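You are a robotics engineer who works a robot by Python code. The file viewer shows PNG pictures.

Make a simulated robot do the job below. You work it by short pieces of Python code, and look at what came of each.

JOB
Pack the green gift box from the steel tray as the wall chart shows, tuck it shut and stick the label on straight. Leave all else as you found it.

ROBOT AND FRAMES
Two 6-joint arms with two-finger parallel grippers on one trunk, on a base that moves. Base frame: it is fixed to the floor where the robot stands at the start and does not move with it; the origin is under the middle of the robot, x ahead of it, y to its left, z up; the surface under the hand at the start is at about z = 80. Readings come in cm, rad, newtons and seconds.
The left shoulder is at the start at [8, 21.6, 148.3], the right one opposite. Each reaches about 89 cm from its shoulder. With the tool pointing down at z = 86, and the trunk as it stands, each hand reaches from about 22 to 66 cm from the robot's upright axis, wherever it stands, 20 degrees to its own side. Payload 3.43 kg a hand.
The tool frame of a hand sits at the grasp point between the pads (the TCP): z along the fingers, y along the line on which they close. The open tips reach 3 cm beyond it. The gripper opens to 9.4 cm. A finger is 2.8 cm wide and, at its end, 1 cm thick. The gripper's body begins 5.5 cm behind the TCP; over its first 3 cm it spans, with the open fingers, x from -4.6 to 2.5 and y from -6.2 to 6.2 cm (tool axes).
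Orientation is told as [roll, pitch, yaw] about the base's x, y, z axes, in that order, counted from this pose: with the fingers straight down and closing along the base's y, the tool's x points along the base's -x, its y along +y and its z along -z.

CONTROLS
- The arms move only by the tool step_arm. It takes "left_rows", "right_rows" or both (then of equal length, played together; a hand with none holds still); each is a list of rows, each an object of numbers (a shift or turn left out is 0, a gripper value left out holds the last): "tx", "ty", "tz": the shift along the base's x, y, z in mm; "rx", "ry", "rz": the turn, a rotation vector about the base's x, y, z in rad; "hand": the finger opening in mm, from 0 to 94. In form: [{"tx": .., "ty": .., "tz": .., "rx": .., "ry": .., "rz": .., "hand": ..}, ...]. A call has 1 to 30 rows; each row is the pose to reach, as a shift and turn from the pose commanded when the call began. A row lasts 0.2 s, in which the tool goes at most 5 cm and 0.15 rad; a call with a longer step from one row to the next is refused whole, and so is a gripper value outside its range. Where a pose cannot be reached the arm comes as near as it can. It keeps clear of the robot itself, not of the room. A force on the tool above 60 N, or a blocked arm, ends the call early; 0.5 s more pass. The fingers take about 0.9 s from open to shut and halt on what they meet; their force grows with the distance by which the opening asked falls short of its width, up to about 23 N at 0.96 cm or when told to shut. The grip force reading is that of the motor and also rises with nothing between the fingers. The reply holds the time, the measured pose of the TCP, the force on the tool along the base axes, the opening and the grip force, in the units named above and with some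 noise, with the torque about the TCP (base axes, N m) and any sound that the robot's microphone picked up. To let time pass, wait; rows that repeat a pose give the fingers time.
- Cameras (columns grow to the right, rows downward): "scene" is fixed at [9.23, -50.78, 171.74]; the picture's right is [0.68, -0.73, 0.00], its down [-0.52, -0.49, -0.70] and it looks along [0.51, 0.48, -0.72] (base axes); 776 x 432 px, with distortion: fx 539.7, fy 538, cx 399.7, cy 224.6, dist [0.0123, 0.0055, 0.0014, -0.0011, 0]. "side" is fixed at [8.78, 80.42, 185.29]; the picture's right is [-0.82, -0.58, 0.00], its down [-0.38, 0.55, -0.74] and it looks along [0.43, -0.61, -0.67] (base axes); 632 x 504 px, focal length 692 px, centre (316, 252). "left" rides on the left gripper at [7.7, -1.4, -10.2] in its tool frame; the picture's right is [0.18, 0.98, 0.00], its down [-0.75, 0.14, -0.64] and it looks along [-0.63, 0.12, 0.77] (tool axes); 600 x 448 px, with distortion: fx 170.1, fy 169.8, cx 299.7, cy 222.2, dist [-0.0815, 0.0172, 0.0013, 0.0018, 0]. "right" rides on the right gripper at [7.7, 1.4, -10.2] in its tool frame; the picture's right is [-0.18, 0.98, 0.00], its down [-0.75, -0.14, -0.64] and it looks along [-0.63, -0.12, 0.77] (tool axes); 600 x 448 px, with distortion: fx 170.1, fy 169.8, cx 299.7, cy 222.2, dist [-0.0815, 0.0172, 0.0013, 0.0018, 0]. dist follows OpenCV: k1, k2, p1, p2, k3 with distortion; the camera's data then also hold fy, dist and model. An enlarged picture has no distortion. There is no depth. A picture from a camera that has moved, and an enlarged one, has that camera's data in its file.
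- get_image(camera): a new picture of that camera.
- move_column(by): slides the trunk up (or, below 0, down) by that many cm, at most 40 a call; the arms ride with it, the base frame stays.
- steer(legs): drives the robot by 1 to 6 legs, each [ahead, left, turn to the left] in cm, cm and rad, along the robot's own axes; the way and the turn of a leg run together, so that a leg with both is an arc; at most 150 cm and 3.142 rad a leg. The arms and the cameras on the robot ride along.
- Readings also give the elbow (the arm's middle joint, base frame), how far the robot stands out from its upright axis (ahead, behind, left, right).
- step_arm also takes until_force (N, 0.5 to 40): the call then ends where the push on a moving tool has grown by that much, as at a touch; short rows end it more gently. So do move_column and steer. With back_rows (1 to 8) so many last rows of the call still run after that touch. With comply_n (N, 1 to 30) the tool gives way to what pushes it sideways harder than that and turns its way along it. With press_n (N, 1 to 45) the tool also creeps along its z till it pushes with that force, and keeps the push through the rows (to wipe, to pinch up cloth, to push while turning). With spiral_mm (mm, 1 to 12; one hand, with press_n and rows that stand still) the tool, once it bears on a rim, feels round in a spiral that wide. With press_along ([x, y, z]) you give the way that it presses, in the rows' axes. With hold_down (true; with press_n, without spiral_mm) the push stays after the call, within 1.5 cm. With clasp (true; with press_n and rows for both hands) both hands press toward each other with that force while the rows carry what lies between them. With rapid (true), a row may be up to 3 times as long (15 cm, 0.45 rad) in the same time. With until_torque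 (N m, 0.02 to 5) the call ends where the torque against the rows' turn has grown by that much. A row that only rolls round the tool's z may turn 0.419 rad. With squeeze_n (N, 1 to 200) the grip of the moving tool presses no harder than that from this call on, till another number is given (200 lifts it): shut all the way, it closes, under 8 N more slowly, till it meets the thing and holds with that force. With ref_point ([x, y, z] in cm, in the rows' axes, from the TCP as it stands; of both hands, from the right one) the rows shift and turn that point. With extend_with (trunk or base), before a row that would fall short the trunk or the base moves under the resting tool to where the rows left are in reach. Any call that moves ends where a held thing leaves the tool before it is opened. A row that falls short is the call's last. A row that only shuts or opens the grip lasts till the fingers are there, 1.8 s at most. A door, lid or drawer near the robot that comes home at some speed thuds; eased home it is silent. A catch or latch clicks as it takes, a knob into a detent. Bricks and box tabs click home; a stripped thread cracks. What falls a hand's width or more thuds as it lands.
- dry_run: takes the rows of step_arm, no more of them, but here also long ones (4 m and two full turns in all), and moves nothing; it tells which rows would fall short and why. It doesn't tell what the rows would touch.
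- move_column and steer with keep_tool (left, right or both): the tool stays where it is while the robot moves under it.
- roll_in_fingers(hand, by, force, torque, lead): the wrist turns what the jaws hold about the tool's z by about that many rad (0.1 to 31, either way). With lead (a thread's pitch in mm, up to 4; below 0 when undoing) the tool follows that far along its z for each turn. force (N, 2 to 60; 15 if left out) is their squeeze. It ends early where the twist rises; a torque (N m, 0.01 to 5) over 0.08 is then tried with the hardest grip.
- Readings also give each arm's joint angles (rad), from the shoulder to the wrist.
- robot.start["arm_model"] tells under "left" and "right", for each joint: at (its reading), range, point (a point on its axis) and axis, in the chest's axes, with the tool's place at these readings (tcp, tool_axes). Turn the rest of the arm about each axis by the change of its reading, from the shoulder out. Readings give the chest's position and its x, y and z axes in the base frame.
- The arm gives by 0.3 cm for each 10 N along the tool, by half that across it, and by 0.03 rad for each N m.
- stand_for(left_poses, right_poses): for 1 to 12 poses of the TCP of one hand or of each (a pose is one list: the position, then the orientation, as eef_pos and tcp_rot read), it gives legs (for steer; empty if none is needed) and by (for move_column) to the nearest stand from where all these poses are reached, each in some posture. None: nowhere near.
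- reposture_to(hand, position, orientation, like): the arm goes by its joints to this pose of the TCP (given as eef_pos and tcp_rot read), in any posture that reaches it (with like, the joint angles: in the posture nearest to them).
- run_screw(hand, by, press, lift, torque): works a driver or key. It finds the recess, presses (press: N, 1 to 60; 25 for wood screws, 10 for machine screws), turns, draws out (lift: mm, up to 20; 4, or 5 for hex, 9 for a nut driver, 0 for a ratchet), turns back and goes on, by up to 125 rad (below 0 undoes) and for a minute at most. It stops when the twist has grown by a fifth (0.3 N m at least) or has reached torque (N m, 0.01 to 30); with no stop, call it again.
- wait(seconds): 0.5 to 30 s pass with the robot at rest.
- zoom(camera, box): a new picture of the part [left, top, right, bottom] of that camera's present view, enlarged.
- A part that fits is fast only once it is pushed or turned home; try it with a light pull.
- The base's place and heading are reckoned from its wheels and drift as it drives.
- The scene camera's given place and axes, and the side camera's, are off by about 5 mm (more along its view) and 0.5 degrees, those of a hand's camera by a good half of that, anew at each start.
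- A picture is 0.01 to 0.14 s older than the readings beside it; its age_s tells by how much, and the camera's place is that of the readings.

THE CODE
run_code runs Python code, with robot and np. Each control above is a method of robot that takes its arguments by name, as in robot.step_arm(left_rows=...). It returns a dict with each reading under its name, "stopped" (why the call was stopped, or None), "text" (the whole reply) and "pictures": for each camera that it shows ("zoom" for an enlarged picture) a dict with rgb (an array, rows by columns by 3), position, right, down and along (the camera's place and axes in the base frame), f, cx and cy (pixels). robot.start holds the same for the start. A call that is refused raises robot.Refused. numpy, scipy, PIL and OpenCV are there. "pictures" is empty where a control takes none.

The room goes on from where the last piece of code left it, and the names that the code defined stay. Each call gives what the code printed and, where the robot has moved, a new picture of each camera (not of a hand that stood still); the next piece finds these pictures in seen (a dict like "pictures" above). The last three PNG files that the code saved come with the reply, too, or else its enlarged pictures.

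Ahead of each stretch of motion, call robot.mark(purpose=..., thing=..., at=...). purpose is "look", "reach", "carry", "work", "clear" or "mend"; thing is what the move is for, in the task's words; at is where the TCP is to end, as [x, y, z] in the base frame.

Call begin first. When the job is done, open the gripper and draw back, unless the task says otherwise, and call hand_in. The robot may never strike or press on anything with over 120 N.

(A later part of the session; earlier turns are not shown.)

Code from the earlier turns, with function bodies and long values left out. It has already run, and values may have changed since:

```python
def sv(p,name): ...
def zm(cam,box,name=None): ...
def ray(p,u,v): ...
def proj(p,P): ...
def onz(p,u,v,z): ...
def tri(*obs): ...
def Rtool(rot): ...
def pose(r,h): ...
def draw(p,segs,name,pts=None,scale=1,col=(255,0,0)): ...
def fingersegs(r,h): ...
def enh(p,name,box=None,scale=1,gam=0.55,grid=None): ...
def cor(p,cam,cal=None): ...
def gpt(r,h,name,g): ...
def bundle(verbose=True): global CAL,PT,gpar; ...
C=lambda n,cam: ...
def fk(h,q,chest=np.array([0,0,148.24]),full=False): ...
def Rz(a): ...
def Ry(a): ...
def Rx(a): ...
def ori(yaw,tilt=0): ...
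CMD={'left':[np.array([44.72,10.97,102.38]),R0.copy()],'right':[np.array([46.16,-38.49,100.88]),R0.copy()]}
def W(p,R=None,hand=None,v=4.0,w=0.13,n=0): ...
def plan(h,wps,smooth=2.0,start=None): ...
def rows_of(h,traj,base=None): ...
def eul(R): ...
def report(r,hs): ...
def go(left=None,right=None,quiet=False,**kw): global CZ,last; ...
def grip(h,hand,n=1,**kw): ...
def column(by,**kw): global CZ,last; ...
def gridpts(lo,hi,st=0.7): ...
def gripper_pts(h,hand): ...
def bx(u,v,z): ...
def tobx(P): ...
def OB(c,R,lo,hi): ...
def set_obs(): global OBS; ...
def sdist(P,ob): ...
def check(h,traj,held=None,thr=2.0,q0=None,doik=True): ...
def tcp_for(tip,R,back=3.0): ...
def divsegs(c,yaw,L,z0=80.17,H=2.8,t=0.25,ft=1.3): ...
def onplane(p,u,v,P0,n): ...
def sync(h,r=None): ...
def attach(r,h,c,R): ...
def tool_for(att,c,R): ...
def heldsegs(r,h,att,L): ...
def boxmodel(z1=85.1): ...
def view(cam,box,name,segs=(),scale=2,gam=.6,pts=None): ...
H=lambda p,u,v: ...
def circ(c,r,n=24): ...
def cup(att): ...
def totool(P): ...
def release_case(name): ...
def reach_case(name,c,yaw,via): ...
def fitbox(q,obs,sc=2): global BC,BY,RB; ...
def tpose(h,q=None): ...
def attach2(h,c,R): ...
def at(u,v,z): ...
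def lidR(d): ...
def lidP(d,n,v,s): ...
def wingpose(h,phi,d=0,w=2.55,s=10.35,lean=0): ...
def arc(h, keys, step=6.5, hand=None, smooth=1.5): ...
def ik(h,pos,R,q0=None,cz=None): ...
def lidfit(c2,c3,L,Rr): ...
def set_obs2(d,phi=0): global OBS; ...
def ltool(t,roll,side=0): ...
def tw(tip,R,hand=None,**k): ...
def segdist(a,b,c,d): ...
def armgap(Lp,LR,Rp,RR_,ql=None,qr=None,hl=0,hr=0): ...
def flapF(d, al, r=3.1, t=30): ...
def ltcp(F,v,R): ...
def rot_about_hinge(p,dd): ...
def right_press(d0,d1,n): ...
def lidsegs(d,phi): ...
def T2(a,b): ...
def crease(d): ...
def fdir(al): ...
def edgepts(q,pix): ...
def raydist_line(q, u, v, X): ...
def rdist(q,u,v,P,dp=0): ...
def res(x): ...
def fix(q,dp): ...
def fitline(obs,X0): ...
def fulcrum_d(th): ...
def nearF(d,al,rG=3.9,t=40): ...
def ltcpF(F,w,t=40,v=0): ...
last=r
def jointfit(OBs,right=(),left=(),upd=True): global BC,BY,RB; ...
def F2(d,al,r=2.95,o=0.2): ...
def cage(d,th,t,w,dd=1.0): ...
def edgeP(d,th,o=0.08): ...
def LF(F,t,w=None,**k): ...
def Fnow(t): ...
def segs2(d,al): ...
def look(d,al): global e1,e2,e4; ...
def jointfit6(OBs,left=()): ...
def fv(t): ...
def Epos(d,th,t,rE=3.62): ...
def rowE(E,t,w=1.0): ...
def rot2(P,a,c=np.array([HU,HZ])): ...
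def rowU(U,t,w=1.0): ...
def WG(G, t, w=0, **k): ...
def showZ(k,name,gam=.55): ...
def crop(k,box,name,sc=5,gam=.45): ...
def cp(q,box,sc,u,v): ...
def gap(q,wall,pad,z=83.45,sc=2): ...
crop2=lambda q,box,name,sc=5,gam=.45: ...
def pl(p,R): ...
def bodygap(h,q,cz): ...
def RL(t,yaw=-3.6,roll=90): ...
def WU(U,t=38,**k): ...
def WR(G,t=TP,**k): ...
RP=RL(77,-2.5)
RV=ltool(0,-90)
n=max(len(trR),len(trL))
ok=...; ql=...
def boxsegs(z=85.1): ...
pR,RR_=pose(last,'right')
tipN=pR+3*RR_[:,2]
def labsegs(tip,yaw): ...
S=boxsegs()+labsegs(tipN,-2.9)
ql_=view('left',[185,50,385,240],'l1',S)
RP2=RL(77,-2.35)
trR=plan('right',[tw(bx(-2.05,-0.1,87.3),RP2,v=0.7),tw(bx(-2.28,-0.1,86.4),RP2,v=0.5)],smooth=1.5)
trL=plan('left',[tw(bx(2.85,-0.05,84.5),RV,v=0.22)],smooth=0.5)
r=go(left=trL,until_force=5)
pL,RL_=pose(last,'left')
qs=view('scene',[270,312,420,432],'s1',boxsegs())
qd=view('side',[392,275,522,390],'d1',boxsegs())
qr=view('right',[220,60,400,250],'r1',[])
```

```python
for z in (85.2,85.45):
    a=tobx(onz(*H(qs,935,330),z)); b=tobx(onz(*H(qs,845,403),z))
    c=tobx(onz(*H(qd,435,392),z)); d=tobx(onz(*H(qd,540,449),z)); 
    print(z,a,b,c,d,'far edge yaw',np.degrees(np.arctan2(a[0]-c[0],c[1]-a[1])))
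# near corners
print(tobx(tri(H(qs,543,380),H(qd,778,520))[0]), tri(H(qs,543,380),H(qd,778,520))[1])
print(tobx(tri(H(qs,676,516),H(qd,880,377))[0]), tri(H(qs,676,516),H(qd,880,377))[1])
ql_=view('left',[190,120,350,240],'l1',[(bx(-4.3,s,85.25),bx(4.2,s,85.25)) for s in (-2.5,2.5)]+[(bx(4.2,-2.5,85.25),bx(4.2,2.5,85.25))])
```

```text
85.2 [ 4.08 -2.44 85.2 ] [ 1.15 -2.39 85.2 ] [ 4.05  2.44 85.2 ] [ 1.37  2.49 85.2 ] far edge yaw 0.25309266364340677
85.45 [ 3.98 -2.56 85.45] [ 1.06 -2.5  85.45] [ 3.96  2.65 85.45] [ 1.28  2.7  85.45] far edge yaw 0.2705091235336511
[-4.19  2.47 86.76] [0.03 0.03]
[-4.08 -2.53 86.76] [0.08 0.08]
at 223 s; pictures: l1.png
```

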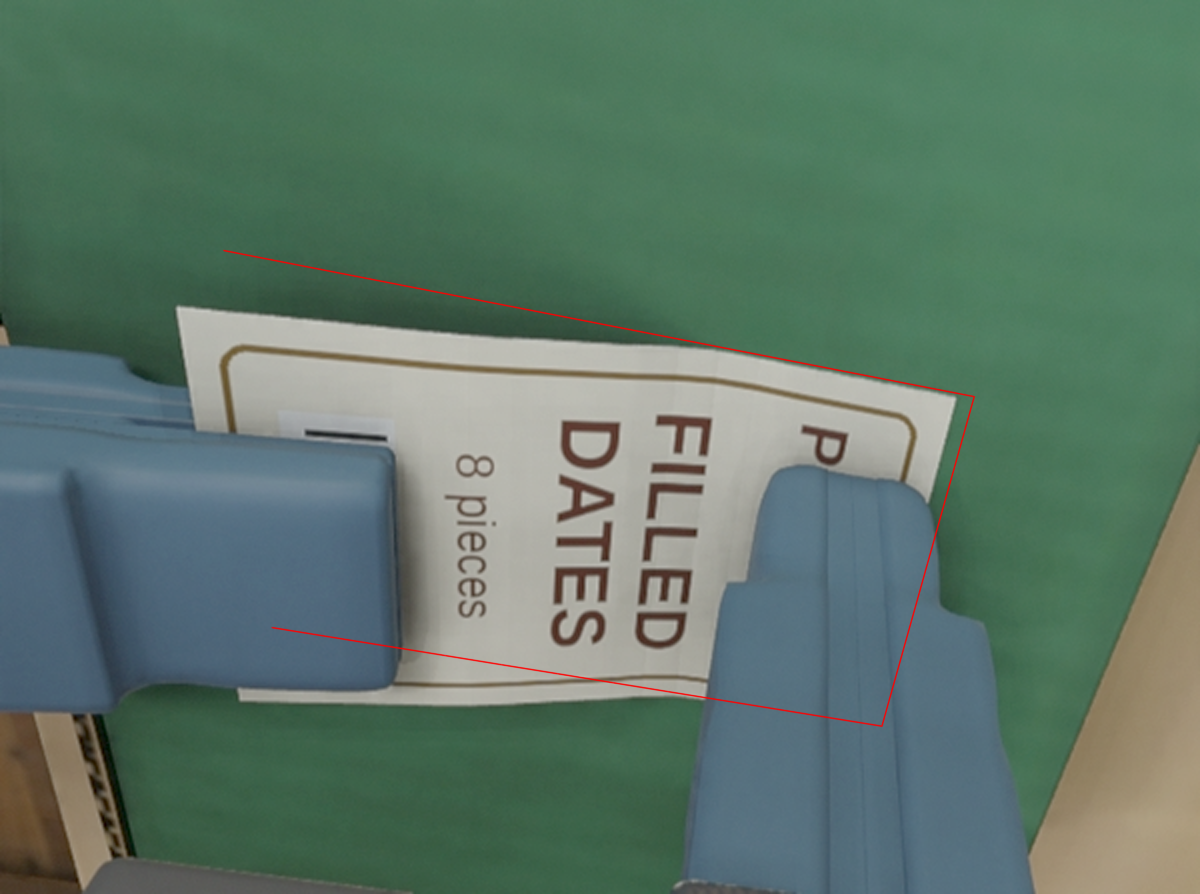

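```python
robot.mark(purpose='work',thing='label',at=[float(x) for x in CMD['left'][0]])
r=robot.step_arm(left_rows=[dict(hand=0)]*3,press_n=7,hold_down=True); last=r
print(r['stopped'],r['left_eef_pos'],r['left_contact_force'],r['time_s'],r['text'][-300:])
p0=CMD['right'][0].copy(); zt=RP2[:,2]
trR=plan('right',[W(p0+[0,0,0.25],RP2,6,n=2),W(p0+[0,0,0.25],RP2,6,n=1.5),W(p0+[0,0,0.25]-3.3*zt,RP2,6,v=0.7)],smooth=1.0)
robot.mark(purpose='clear',thing='label',at=[float(x) for x in trR[-1][0]])
r=go(right=trR); print(r['left_eef_pos'],r['left_contact_force'])
qs=view('scene',[270,312,420,432],'s1',[])
qr=view('right',[220,60,400,250],'r1',[])
ql_=view('left',[170,110,350,245],'l1',[(bx(-4.3,s,85.25),bx(4.2,s,85.25)) for s in (-2.5,2.5)]+[(bx(4.2,-2.5,85.25),bx(4.2,2.5,85.25))])
```

```text
None [42.33, -9.35, 88.46] [0.0, -1.2, 5.5] 223.7 t joints allow a turn about the tool's z of: [1.92, -4.014]
trunk travel left (down, up): [-67.6, 16.4]
robot x, y, heading: [-10.42, 0.31, -0.0]
stands out: [58.2, 37.6, 31.3, 34.8]
chest position: [-10.39, -0.06, 134.51]
chest axes: [[1.0, 0.0004, 0.0003], [-0.0004, 1.0, 0.0], [-0.0003, 0.0, 1.0]]
right pos [30.8  -8.99 88.02] rpy [-77.29   0.    87.03] err [-0.1  -0.07 -0.05] [-0.01 -0.29 -0.62] open 0.51 grip 0.1 F [0.3, 0.9, -0.2] q [-0.8  -0.44  0.    1.89 -1.38 -0.84 -0.04]
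t 226.2 chest [-10.41, -0.06, 134.5] stopped None []
[42.33, -9.35, 88.46] [0.1, 0.2, 5.8]
at 226 s; pictures: scene, right, side, s1.png, r1.png, l1.png
```

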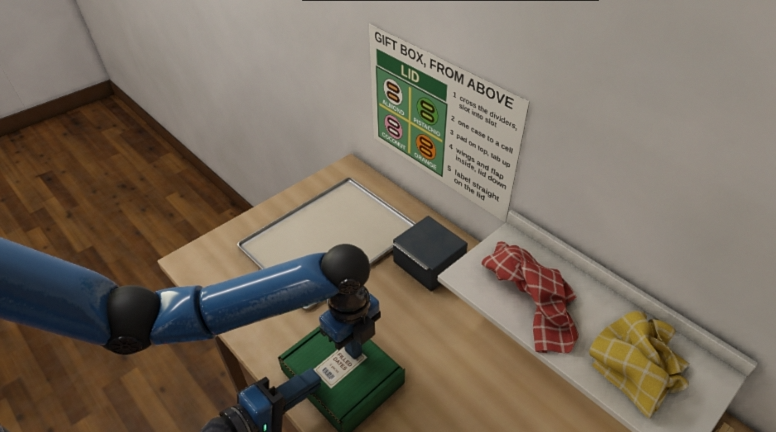

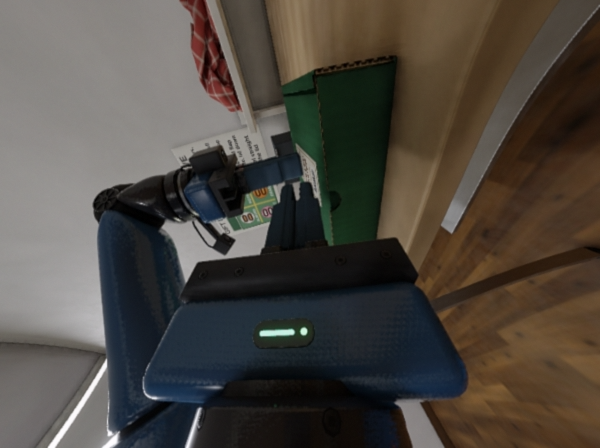

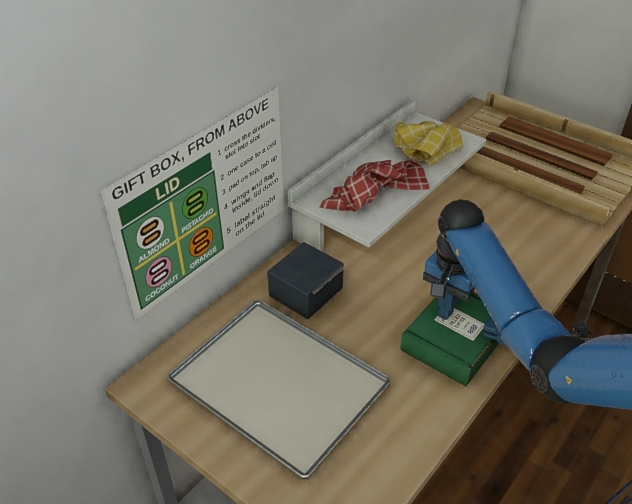

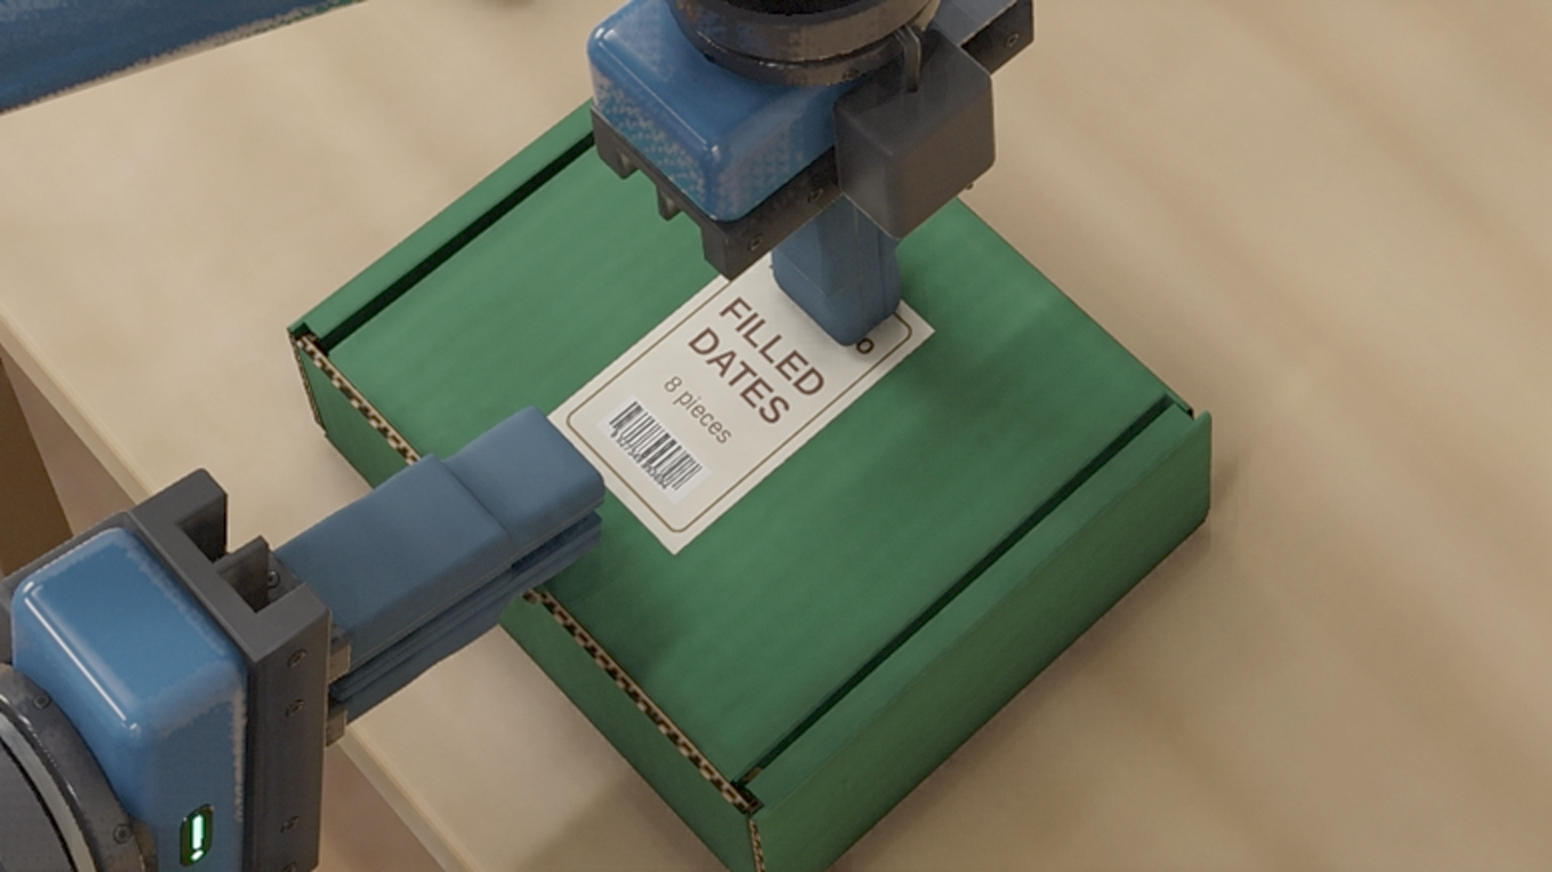

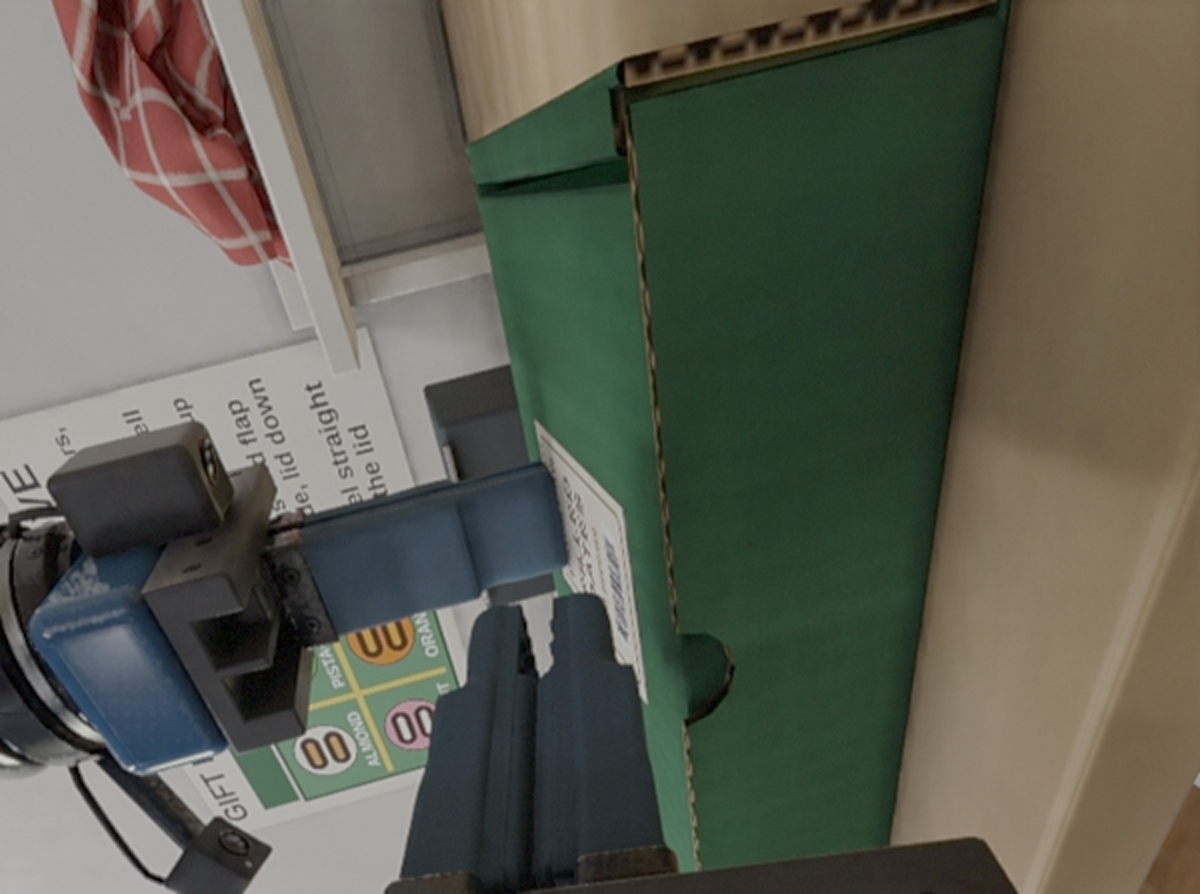

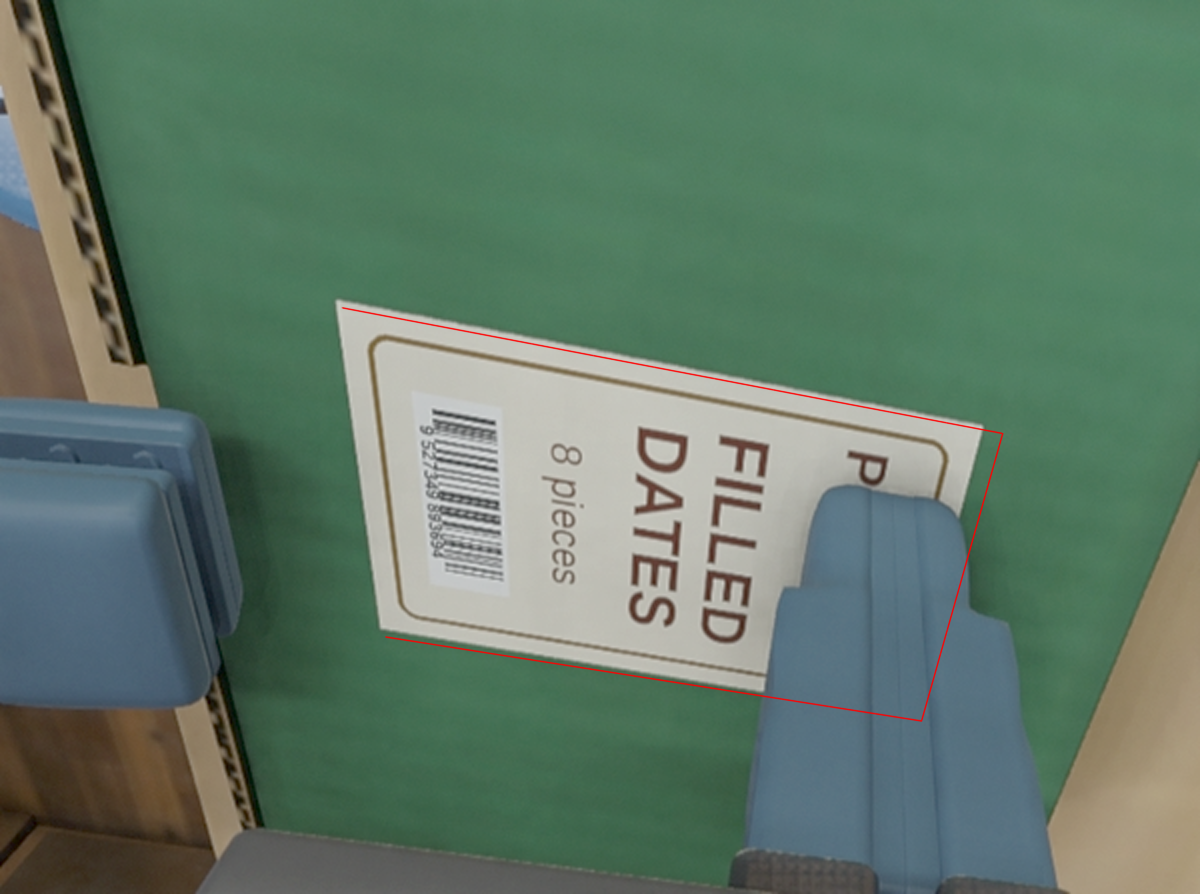

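```python
RE=RL(60,0)
trR=plan('right',[W([30.6,-13,93.5],RP2,6,v=2.2),W([33,-36,99],RE,94,v=3.6)],smooth=2.5)
check('right',trR,thr=3)
d=robot.dry_run(right_rows=rows_of('right',trR)); print(d['text'])
if 'every row is in reach' in d['text']:
    CMD['left']=[np.array(last['left_eef_pos'])+[0,0,-0.1],CMD['left'][1]]
    RVm=CMD['left'][1]
    pl=CMD['left'][0].copy()
    def at_u(u,z): 
        p=bx(u,-0.02,z+3); return p
    hop=plan('left',[W(pl+[0,0,1.0],v=0.6),W(at_u(-0.15,86.35),v=1.1),W(at_u(-0.15,85.65),v=0.5)],smooth=1.2)
    trL=[(pl,RVm,0.)]*(len(trR)-len(hop))+hop
    print(len(trR),len(hop))
    robot.mark(purpose='work',thing='label',at=[float(x) for x in at_u(-0.15,85.3)])
    r=go(left=trL,right=trR)
    r=robot.step_arm(left_rows=[dict(hand=0)]*5,press_n=7); last=r
    print(r['stopped'],tobx(np.array(r['left_eef_pos'])),r['left_contact_force'],r['time_s'])
    qs=view('scene',[270,312,420,432],'s1',[])
```

```text
13 rows; close: {('fing', 'box'): (np.float64(1.26), 0)} ik 0.0 maxdq 0.56 [ 0.68 -0.31  0.    2.32  0.64 -1.17 -2.24]
right hand would fall short: row 9, 10, 11, 12, 13 (row 9: the arm would meet the robot's body; short by 0.7 cm and 0.017 rad; the last pose is in reach with the trunk moved by -5.0 cm; with extend_with the robot looks for a place from which the rows are in reach)
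at 226 s; pictures: scene, side
```

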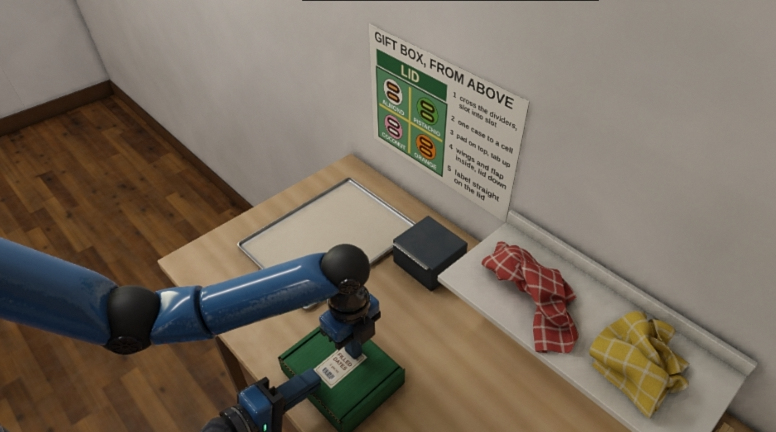

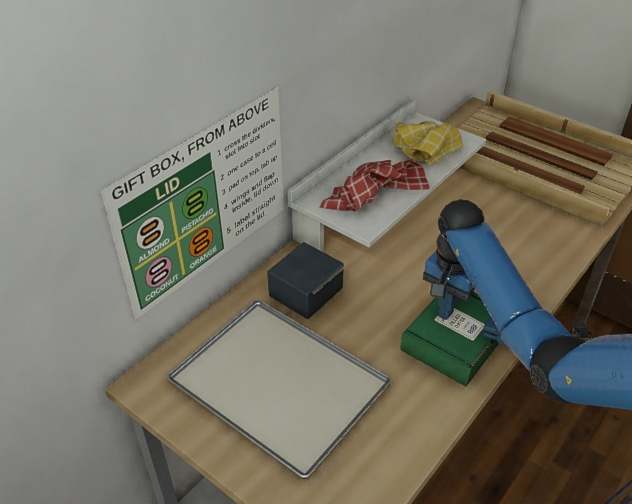

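```python
opts={}
for key,(p,t,yw) in enumerate([([36,-32,97],65,-35),([38,-33,97],60,-30),([35,-30,96],70,-35),([38,-34,98],70,-40)]):
    tr=plan('right',[W([31.3,-13,92.5],RL(77,-8),6,v=2.2),W(p,RL(t,yw),94,v=3.6)],smooth=2.5)
    print(key,p,t,yw); check('right',tr,thr=3.5); print(robot.dry_run(right_rows=rows_of('right',tr))['text']); opts[key]=tr
```

```text
0 [36, -32, 97] 65 -35
11 rows; close: {('fing', 'box'): (np.float64(1.26), 0)} ik 0.0 maxdq 0.13 [-0.01 -0.32  0.    2.22 -0.69 -0.97 -0.84]
every row is in reach
1 [38, -33, 97] 60 -30
12 rows; close: {('fing', 'box'): (np.float64(1.23), 0)} ik 0.0 maxdq 0.17 [ 0.1  -0.26  0.    2.22 -0.44 -1.   -1.1 ]
every row is in reach
2 [35, -30, 96] 70 -35
11 rows; close: {('fing', 'box'): (np.float64(1.23), 0)} ik 0.0 maxdq 0.11 [-0.12 -0.38  0.    2.18 -0.91 -0.92 -0.61]
every row is in reach
3 [38, -34, 98] 70 -40
12 rows; close: {('fing', 'box'): (np.float64(1.25), 0)} ik 0.0 maxdq 0.11 [-0.   -0.26  0.    2.15 -0.83 -0.96 -0.73]
every row is in reach
at 226 s; pictures: scene, side
```

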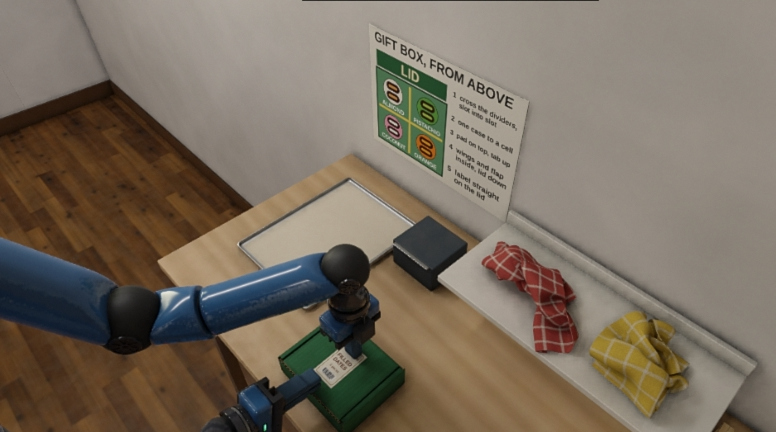

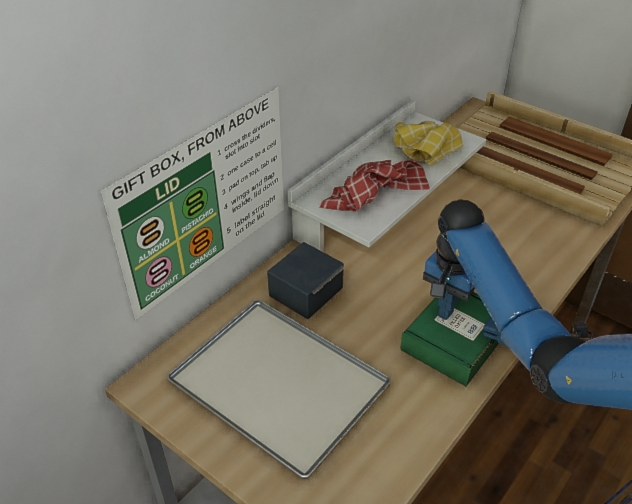

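```python
trR=plan('right',[W([30.8,-14,92.0],RL(77,-10),6,v=2.2),W([38,-35,98],RL(68,-38),94,v=3.6)],smooth=2.5)
check('right',trR,thr=3.5)
d=robot.dry_run(right_rows=rows_of('right',trR)); print(d['text'])
CMD['left']=[np.array(last['left_eef_pos'])+[0,0,-0.1],CMD['left'][1]]
RVm=CMD['left'][1]; pl=CMD['left'][0].copy()
def at_u(u,z): return bx(u,-0.02,z+3)
hop=plan('left',[W(pl+[0,0,1.0],v=0.6),W(at_u(-0.15,86.35),v=1.1),W(at_u(-0.15,85.7),v=0.5)],smooth=1.2)
trL=[(pl,RVm,0.)]*(len(trR)-len(hop))+hop
ql=np.array(last['left_joint angles']); qr=np.array(last['right_joint angles']); gs=[]
for a,b in zip(trL,trR):
    g=armgap(a[0],a[1],b[0],b[1],ql,qr,0,b[2]); ql=g.pop('ql'); gs.append([g['hands'],g['Lhand_Rfore'],g['Rhand_Lfore'],g['fore']])
gs=np.array(gs); print(gs.T)
if 'every row is in reach' in d['text'] and gs.min()>2.2:
    robot.mark(purpose='work',thing='label',at=[float(x) for x in at_u(-0.15,85.3)])
    r=go(left=trL,right=trR)
    r=robot.step_arm(left_rows=[dict(hand=0)]*5,press_n=7); last=r
    print(r['stopped'],tobx(np.array(r['left_eef_pos'])),r['left_contact_force'],r['time_s'])
    qs=view('scene',[270,312,420,432],'s1',[])
```

```text
12 rows; close: {('fing', 'box'): (np.float64(1.21), 0)} ik 0.0 maxdq 0.13 [ 0.07 -0.26  0.    2.17 -0.71 -0.93 -0.85]
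every row is in reach
[[ 5.8  5.2  4.2  3.8  4.   6.   7.4  7.7  9.1 10.1 10.7 11.1]
 [21.2 21.2 21.1 20.7 19.7 18.3 16.4 14.2 12.5 11.8 11.8 11.8]
 [ 9.3  9.1  8.8  8.8  9.2  9.9 10.5 10.8 11.2 11.5 11.3 11.4]
 [11.8 11.6 11.4 11.3 11.3 11.5 11.5 11.3 11.1 11.1 11.2 11.2]]
left pos [39.14 -9.24 88.29] rpy [ -0.8    0.23 -92.59] err [-0.02 -0.05 -0.41] [-0.07 -0.17  0.06] open 0.03 grip 2.2 F [0.3, -0.7, -0.2] q [-0.64  0.49  0.    1.34  0.01 -1.85 -0.98]
right pos [ 38.01 -35.22  98.15] rpy [-68.18   0.    51.34] err [ 0.01 -0.22  0.15] [-0.11 -0.14 -0.66] open 9.42 grip 0.0 F [0.4, -0.1, 1.3] q [ 0.07 -0.26  0.    2.17 -0.72 -0.94 -0.84]
t 229.1 chest [-10.35, -0.08, 134.5] stopped None []
None [-0.35  0.03 88.25] [-2.3, 1.6, 6.2] 230.3
at 230 s; pictures: scene, right, left, side, s1.png
```

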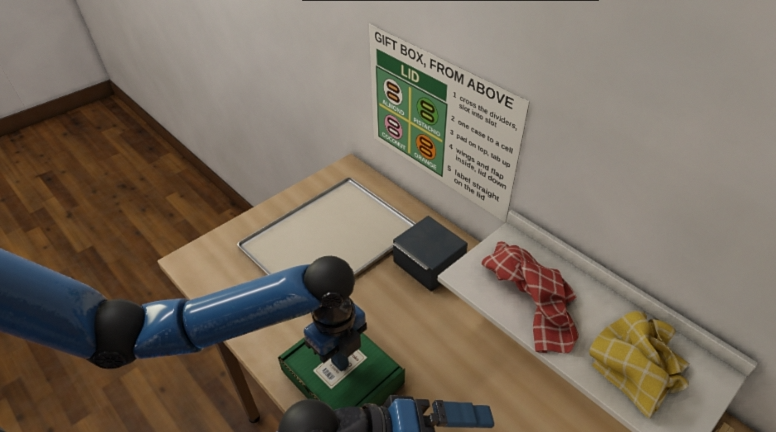

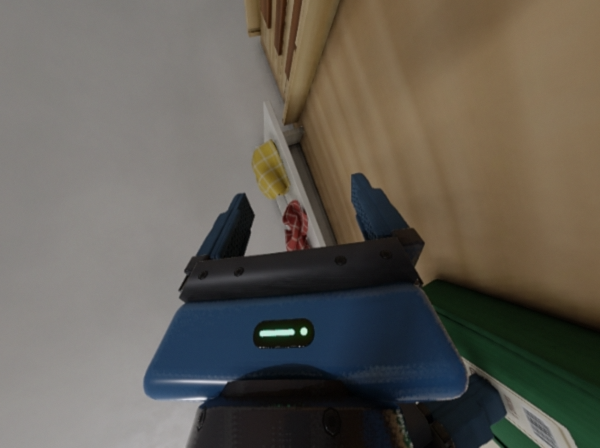

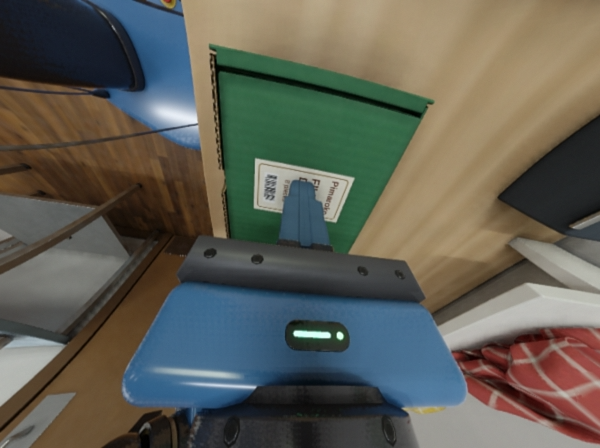

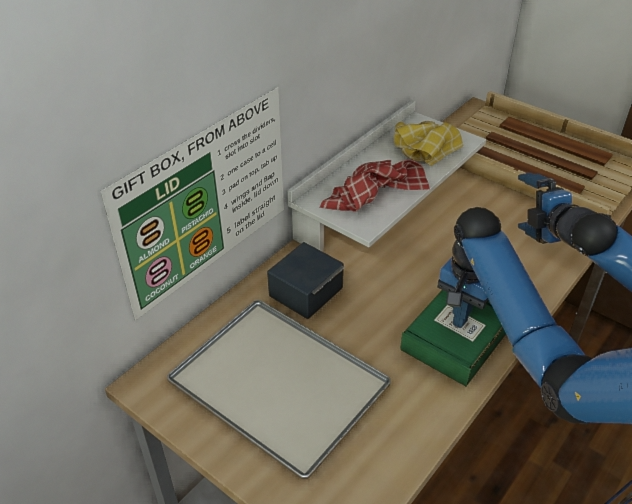

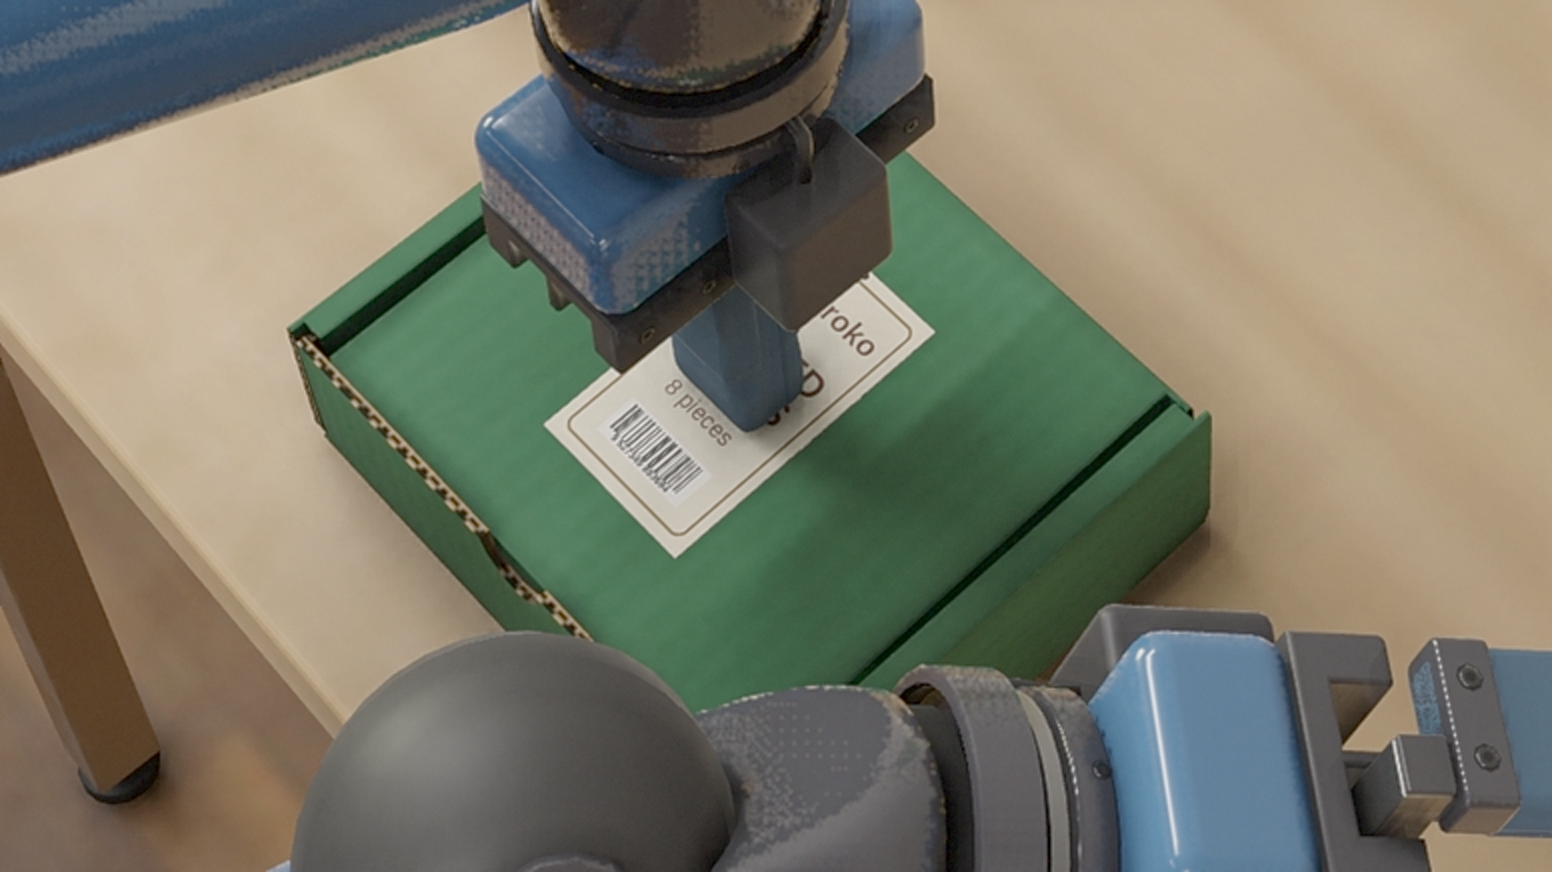

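```python
CMD['left']=[np.array(last['left_eef_pos'])+[0,0,-0.15],CMD['left'][1]]
pl=CMD['left'][0].copy()
hop=plan('left',[W(pl+[0,0,1.1],v=0.6),W(at_u(-3.0,86.1),v=1.1),W(at_u(-3.0,85.5),v=0.5)],smooth=1.2)
robot.mark(purpose='work',thing='label',at=[float(x) for x in at_u(-3.0,85.1)])
r=go(left=hop)
r=robot.step_arm(left_rows=[dict(hand=0)]*6,press_n=7); last=r
print(r['stopped'],tobx(np.array(r['left_eef_pos'])),r['left_contact_force'],r['time_s'])
qs=view('scene',[270,312,420,432],'s1',[])
qd=view('side',[392,275,522,390],'d1',[])
ql_=view('left',[220,40,480,260],'l1',[])
```

```text
left pos [36.4  -9.14 88.2 ] rpy [ -1.03   0.29 -92.53] err [ 0.08 -0.08 -0.3 ] [0.   0.06 0.11] open 0.03 grip 3.0 F [0.4, 0.0, -0.6] q [-0.67  0.42  0.    1.45  0.01 -1.89 -0.95]
t 232.1 chest [-10.36, 0.08, 134.34] stopped None []
None [-2.77  0.13 88.22] [-1.5, 1.1, 6.2] 233.5
at 234 s; pictures: scene, left, side, s1.png, d1.png, l1.png
```

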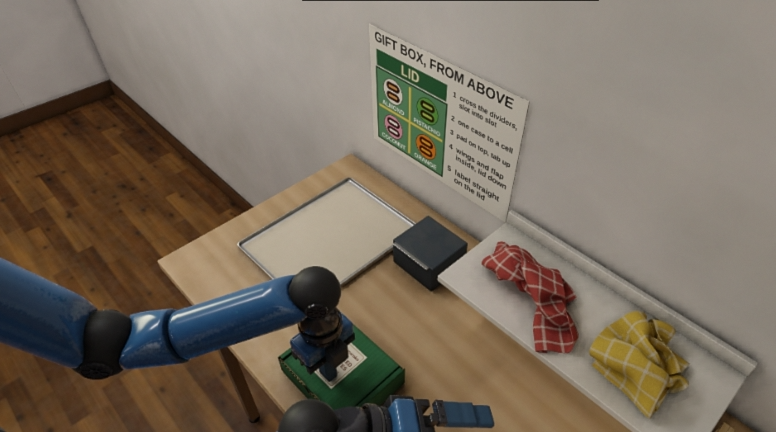

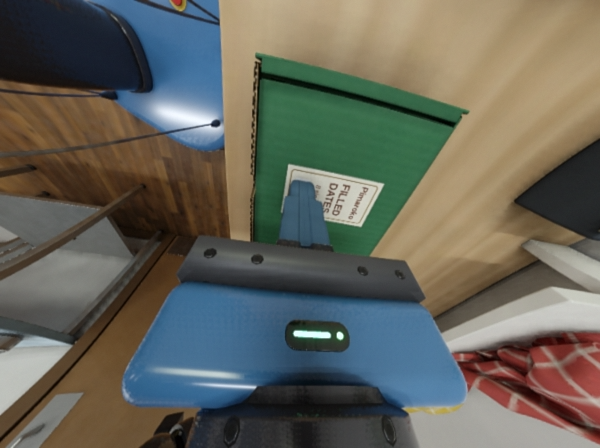

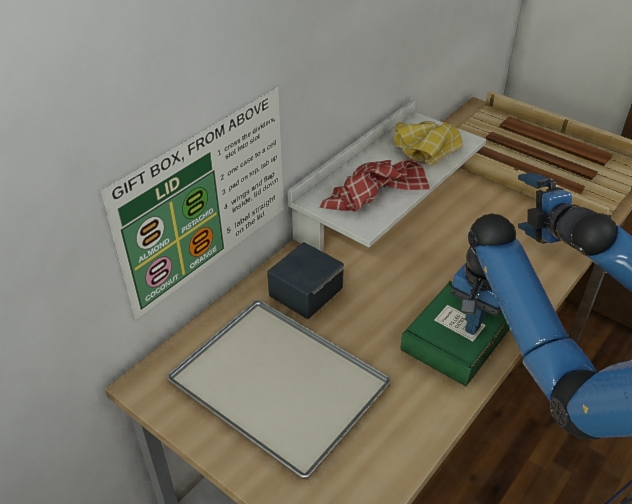

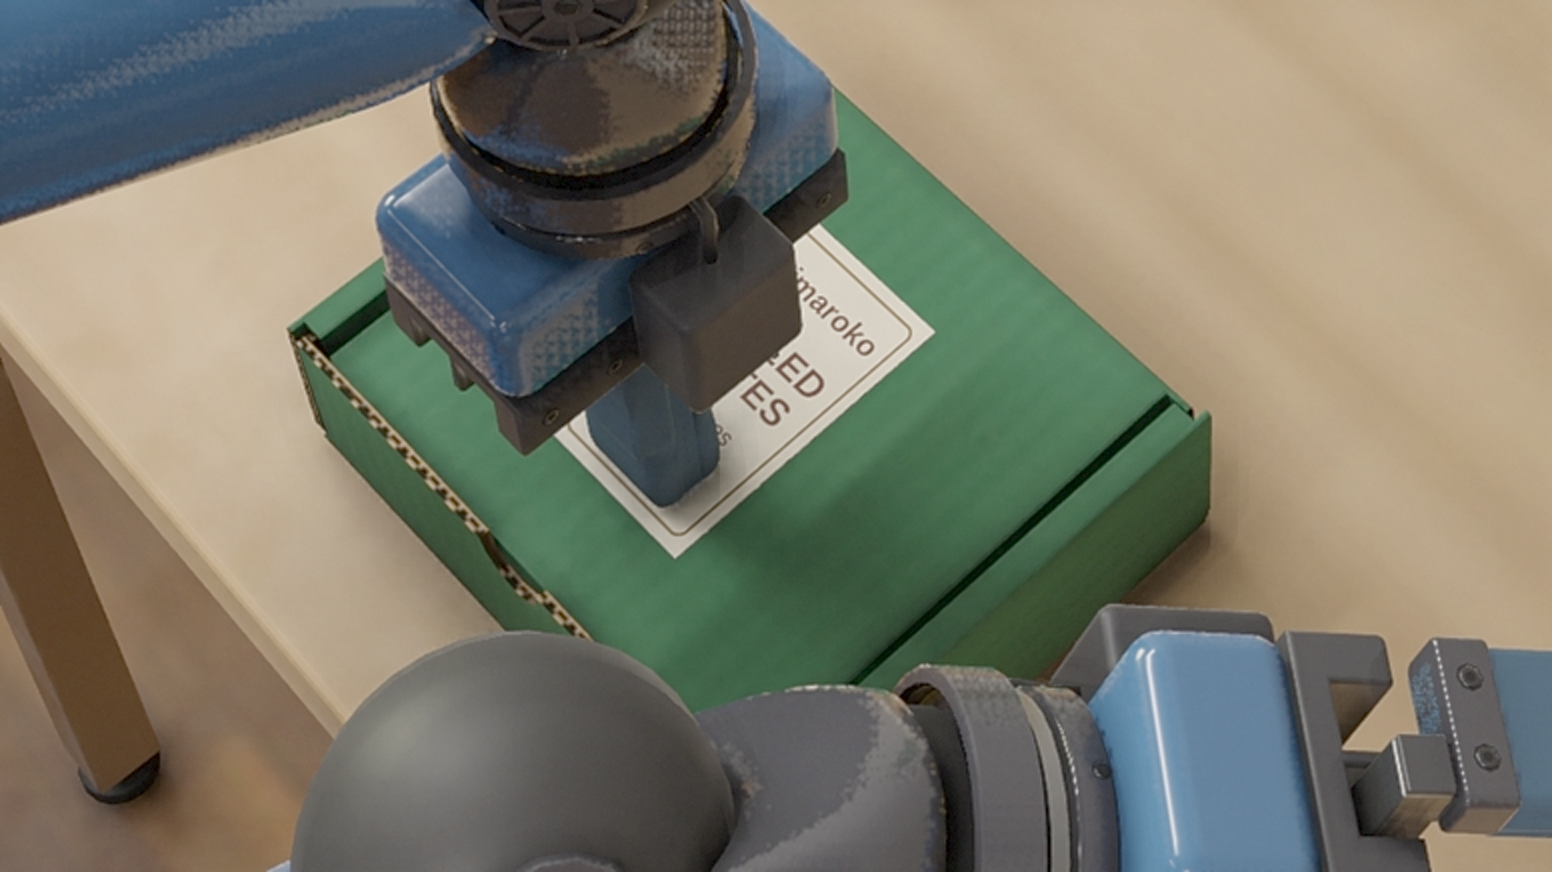

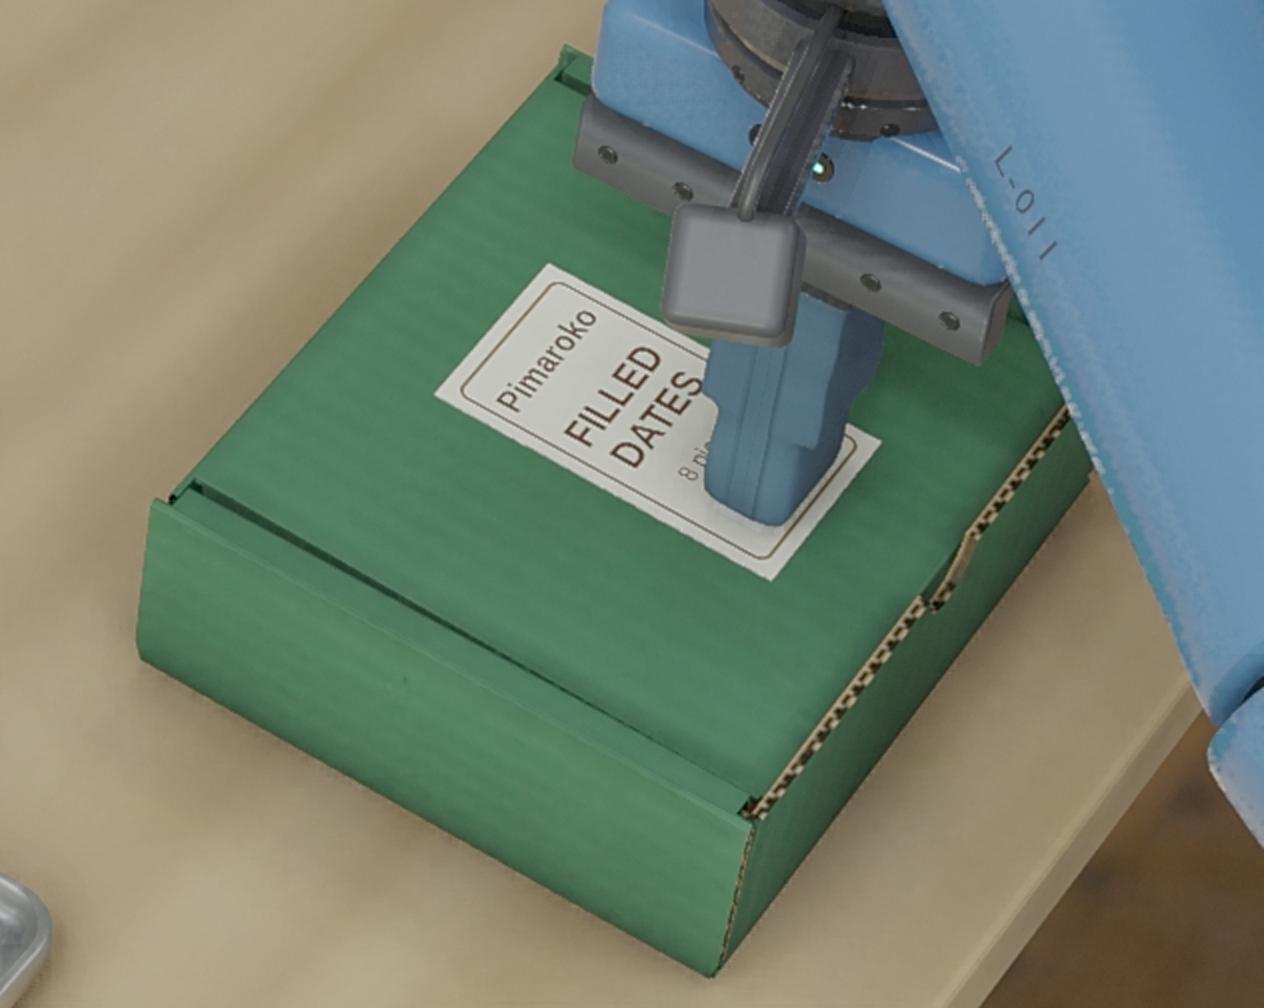

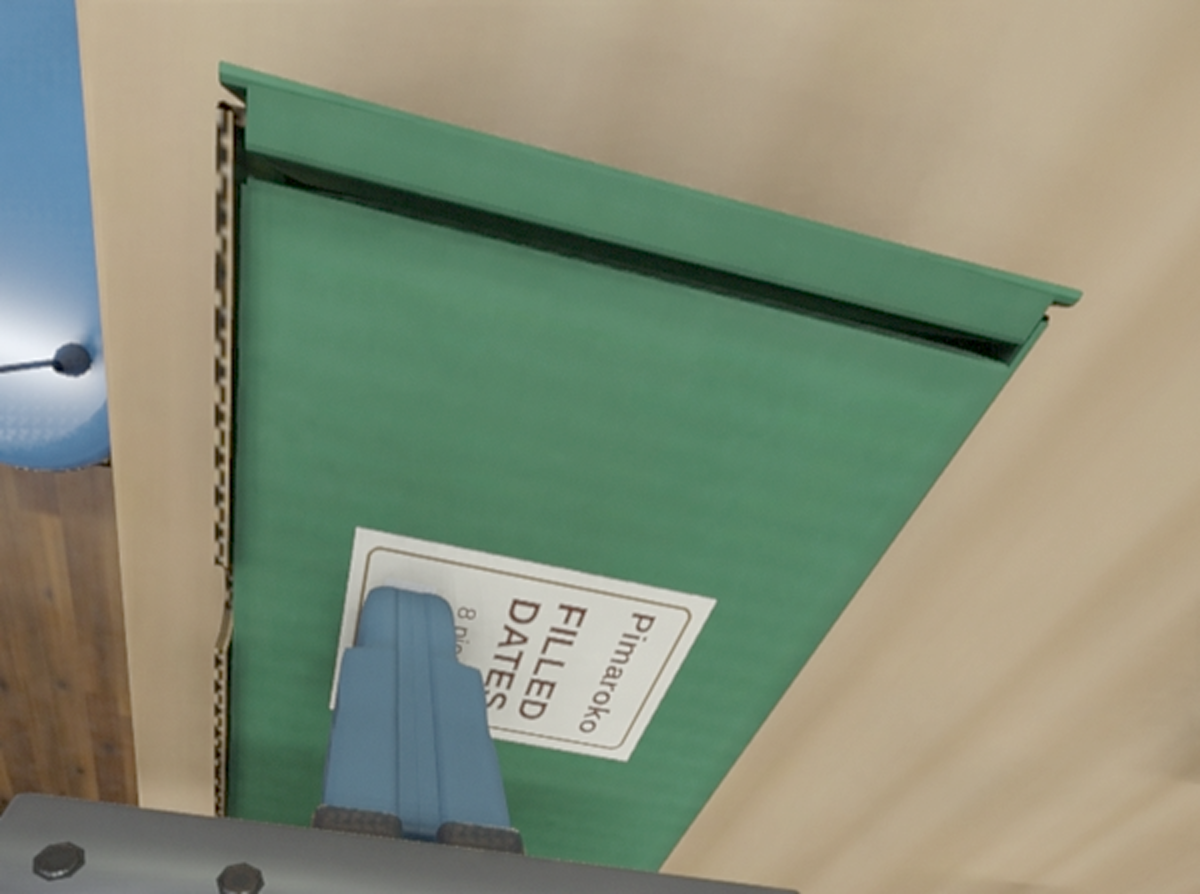

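```python
CMD['left']=[np.array(last['left_eef_pos'])+[0,0,-0.15],CMD['left'][1]]
pl=CMD['left'][0].copy()
trL=plan('left',[W(pl+[0,0,3.0],v=1.2),W([39,0,96],ltool(8,-85),35,v=3.2),W([42,26,100],ltool(15,-65),94,v=4.0)],smooth=2.0)
check('left',trL,thr=3)
d=robot.dry_run(left_rows=rows_of('left',trL)); print(d['text'])
if 'every row is in reach' in d['text']:
    robot.mark(purpose='clear',thing='green gift box',at=[float(x) for x in trL[-1][0]])
    r=go(left=trL)
    r=robot.wait(seconds=3); print(r['text'][-200:])
    qs=view('scene',[270,312,420,432],'s1',[])
    qd=view('side',[392,275,522,390],'d1',[])
```

```text
ik short row 5 0.34 [-0.56  0.36  0.    1.74 -0.05 -2.01 -1.02]
  ik short row 6 0.65 [-0.5   0.33  0.    1.82 -0.06 -2.01 -1.05]
  ik short row 7 0.9 [-0.43  0.3   0.    1.89 -0.06 -2.01 -1.08]
  ik short row 8 1.07 [-0.35  0.26  0.    1.95 -0.05 -2.01 -1.11]
  ik short row 9 1.17 [-0.26  0.24  0.    2.   -0.04 -2.01 -1.15]
  ik short row 10 1.22 [-0.16  0.23  0.    2.03 -0.02 -2.01 -1.18]
  ik short row 11 1.22 [-0.07  0.23  0.    2.05 -0.   -2.01 -1.21]
  ik short row 12 1.18 [ 0.03  0.24  0.    2.06  0.02 -2.01 -1.24]
  ik short row 13 1.12 [ 0.09  0.25  0.    2.06  0.04 -2.01 -1.26]
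  ik short row 14 1.1 [ 0.12  0.26  0.    2.05  0.05 -2.01 -1.27]
15 rows; close: {('fing', 'box'): (np.float64(0.14), 0)} ik 1.22 maxdq 0.1 [ 0.12  0.26  0.    2.05  0.05 -2.01 -1.27]
left hand would fall short: row 7, 8, 9, 10, 11, 12, 13, 14, 15 (row 7: joint 5 at its end (1 is at the shoulder); short by 3.3 cm and 0.052 rad; the last pose is in reach with the trunk moved by 5.0 cm; with extend_with the robot looks for a place from which the rows are in reach)
at 234 s; pictures: scene, side
```

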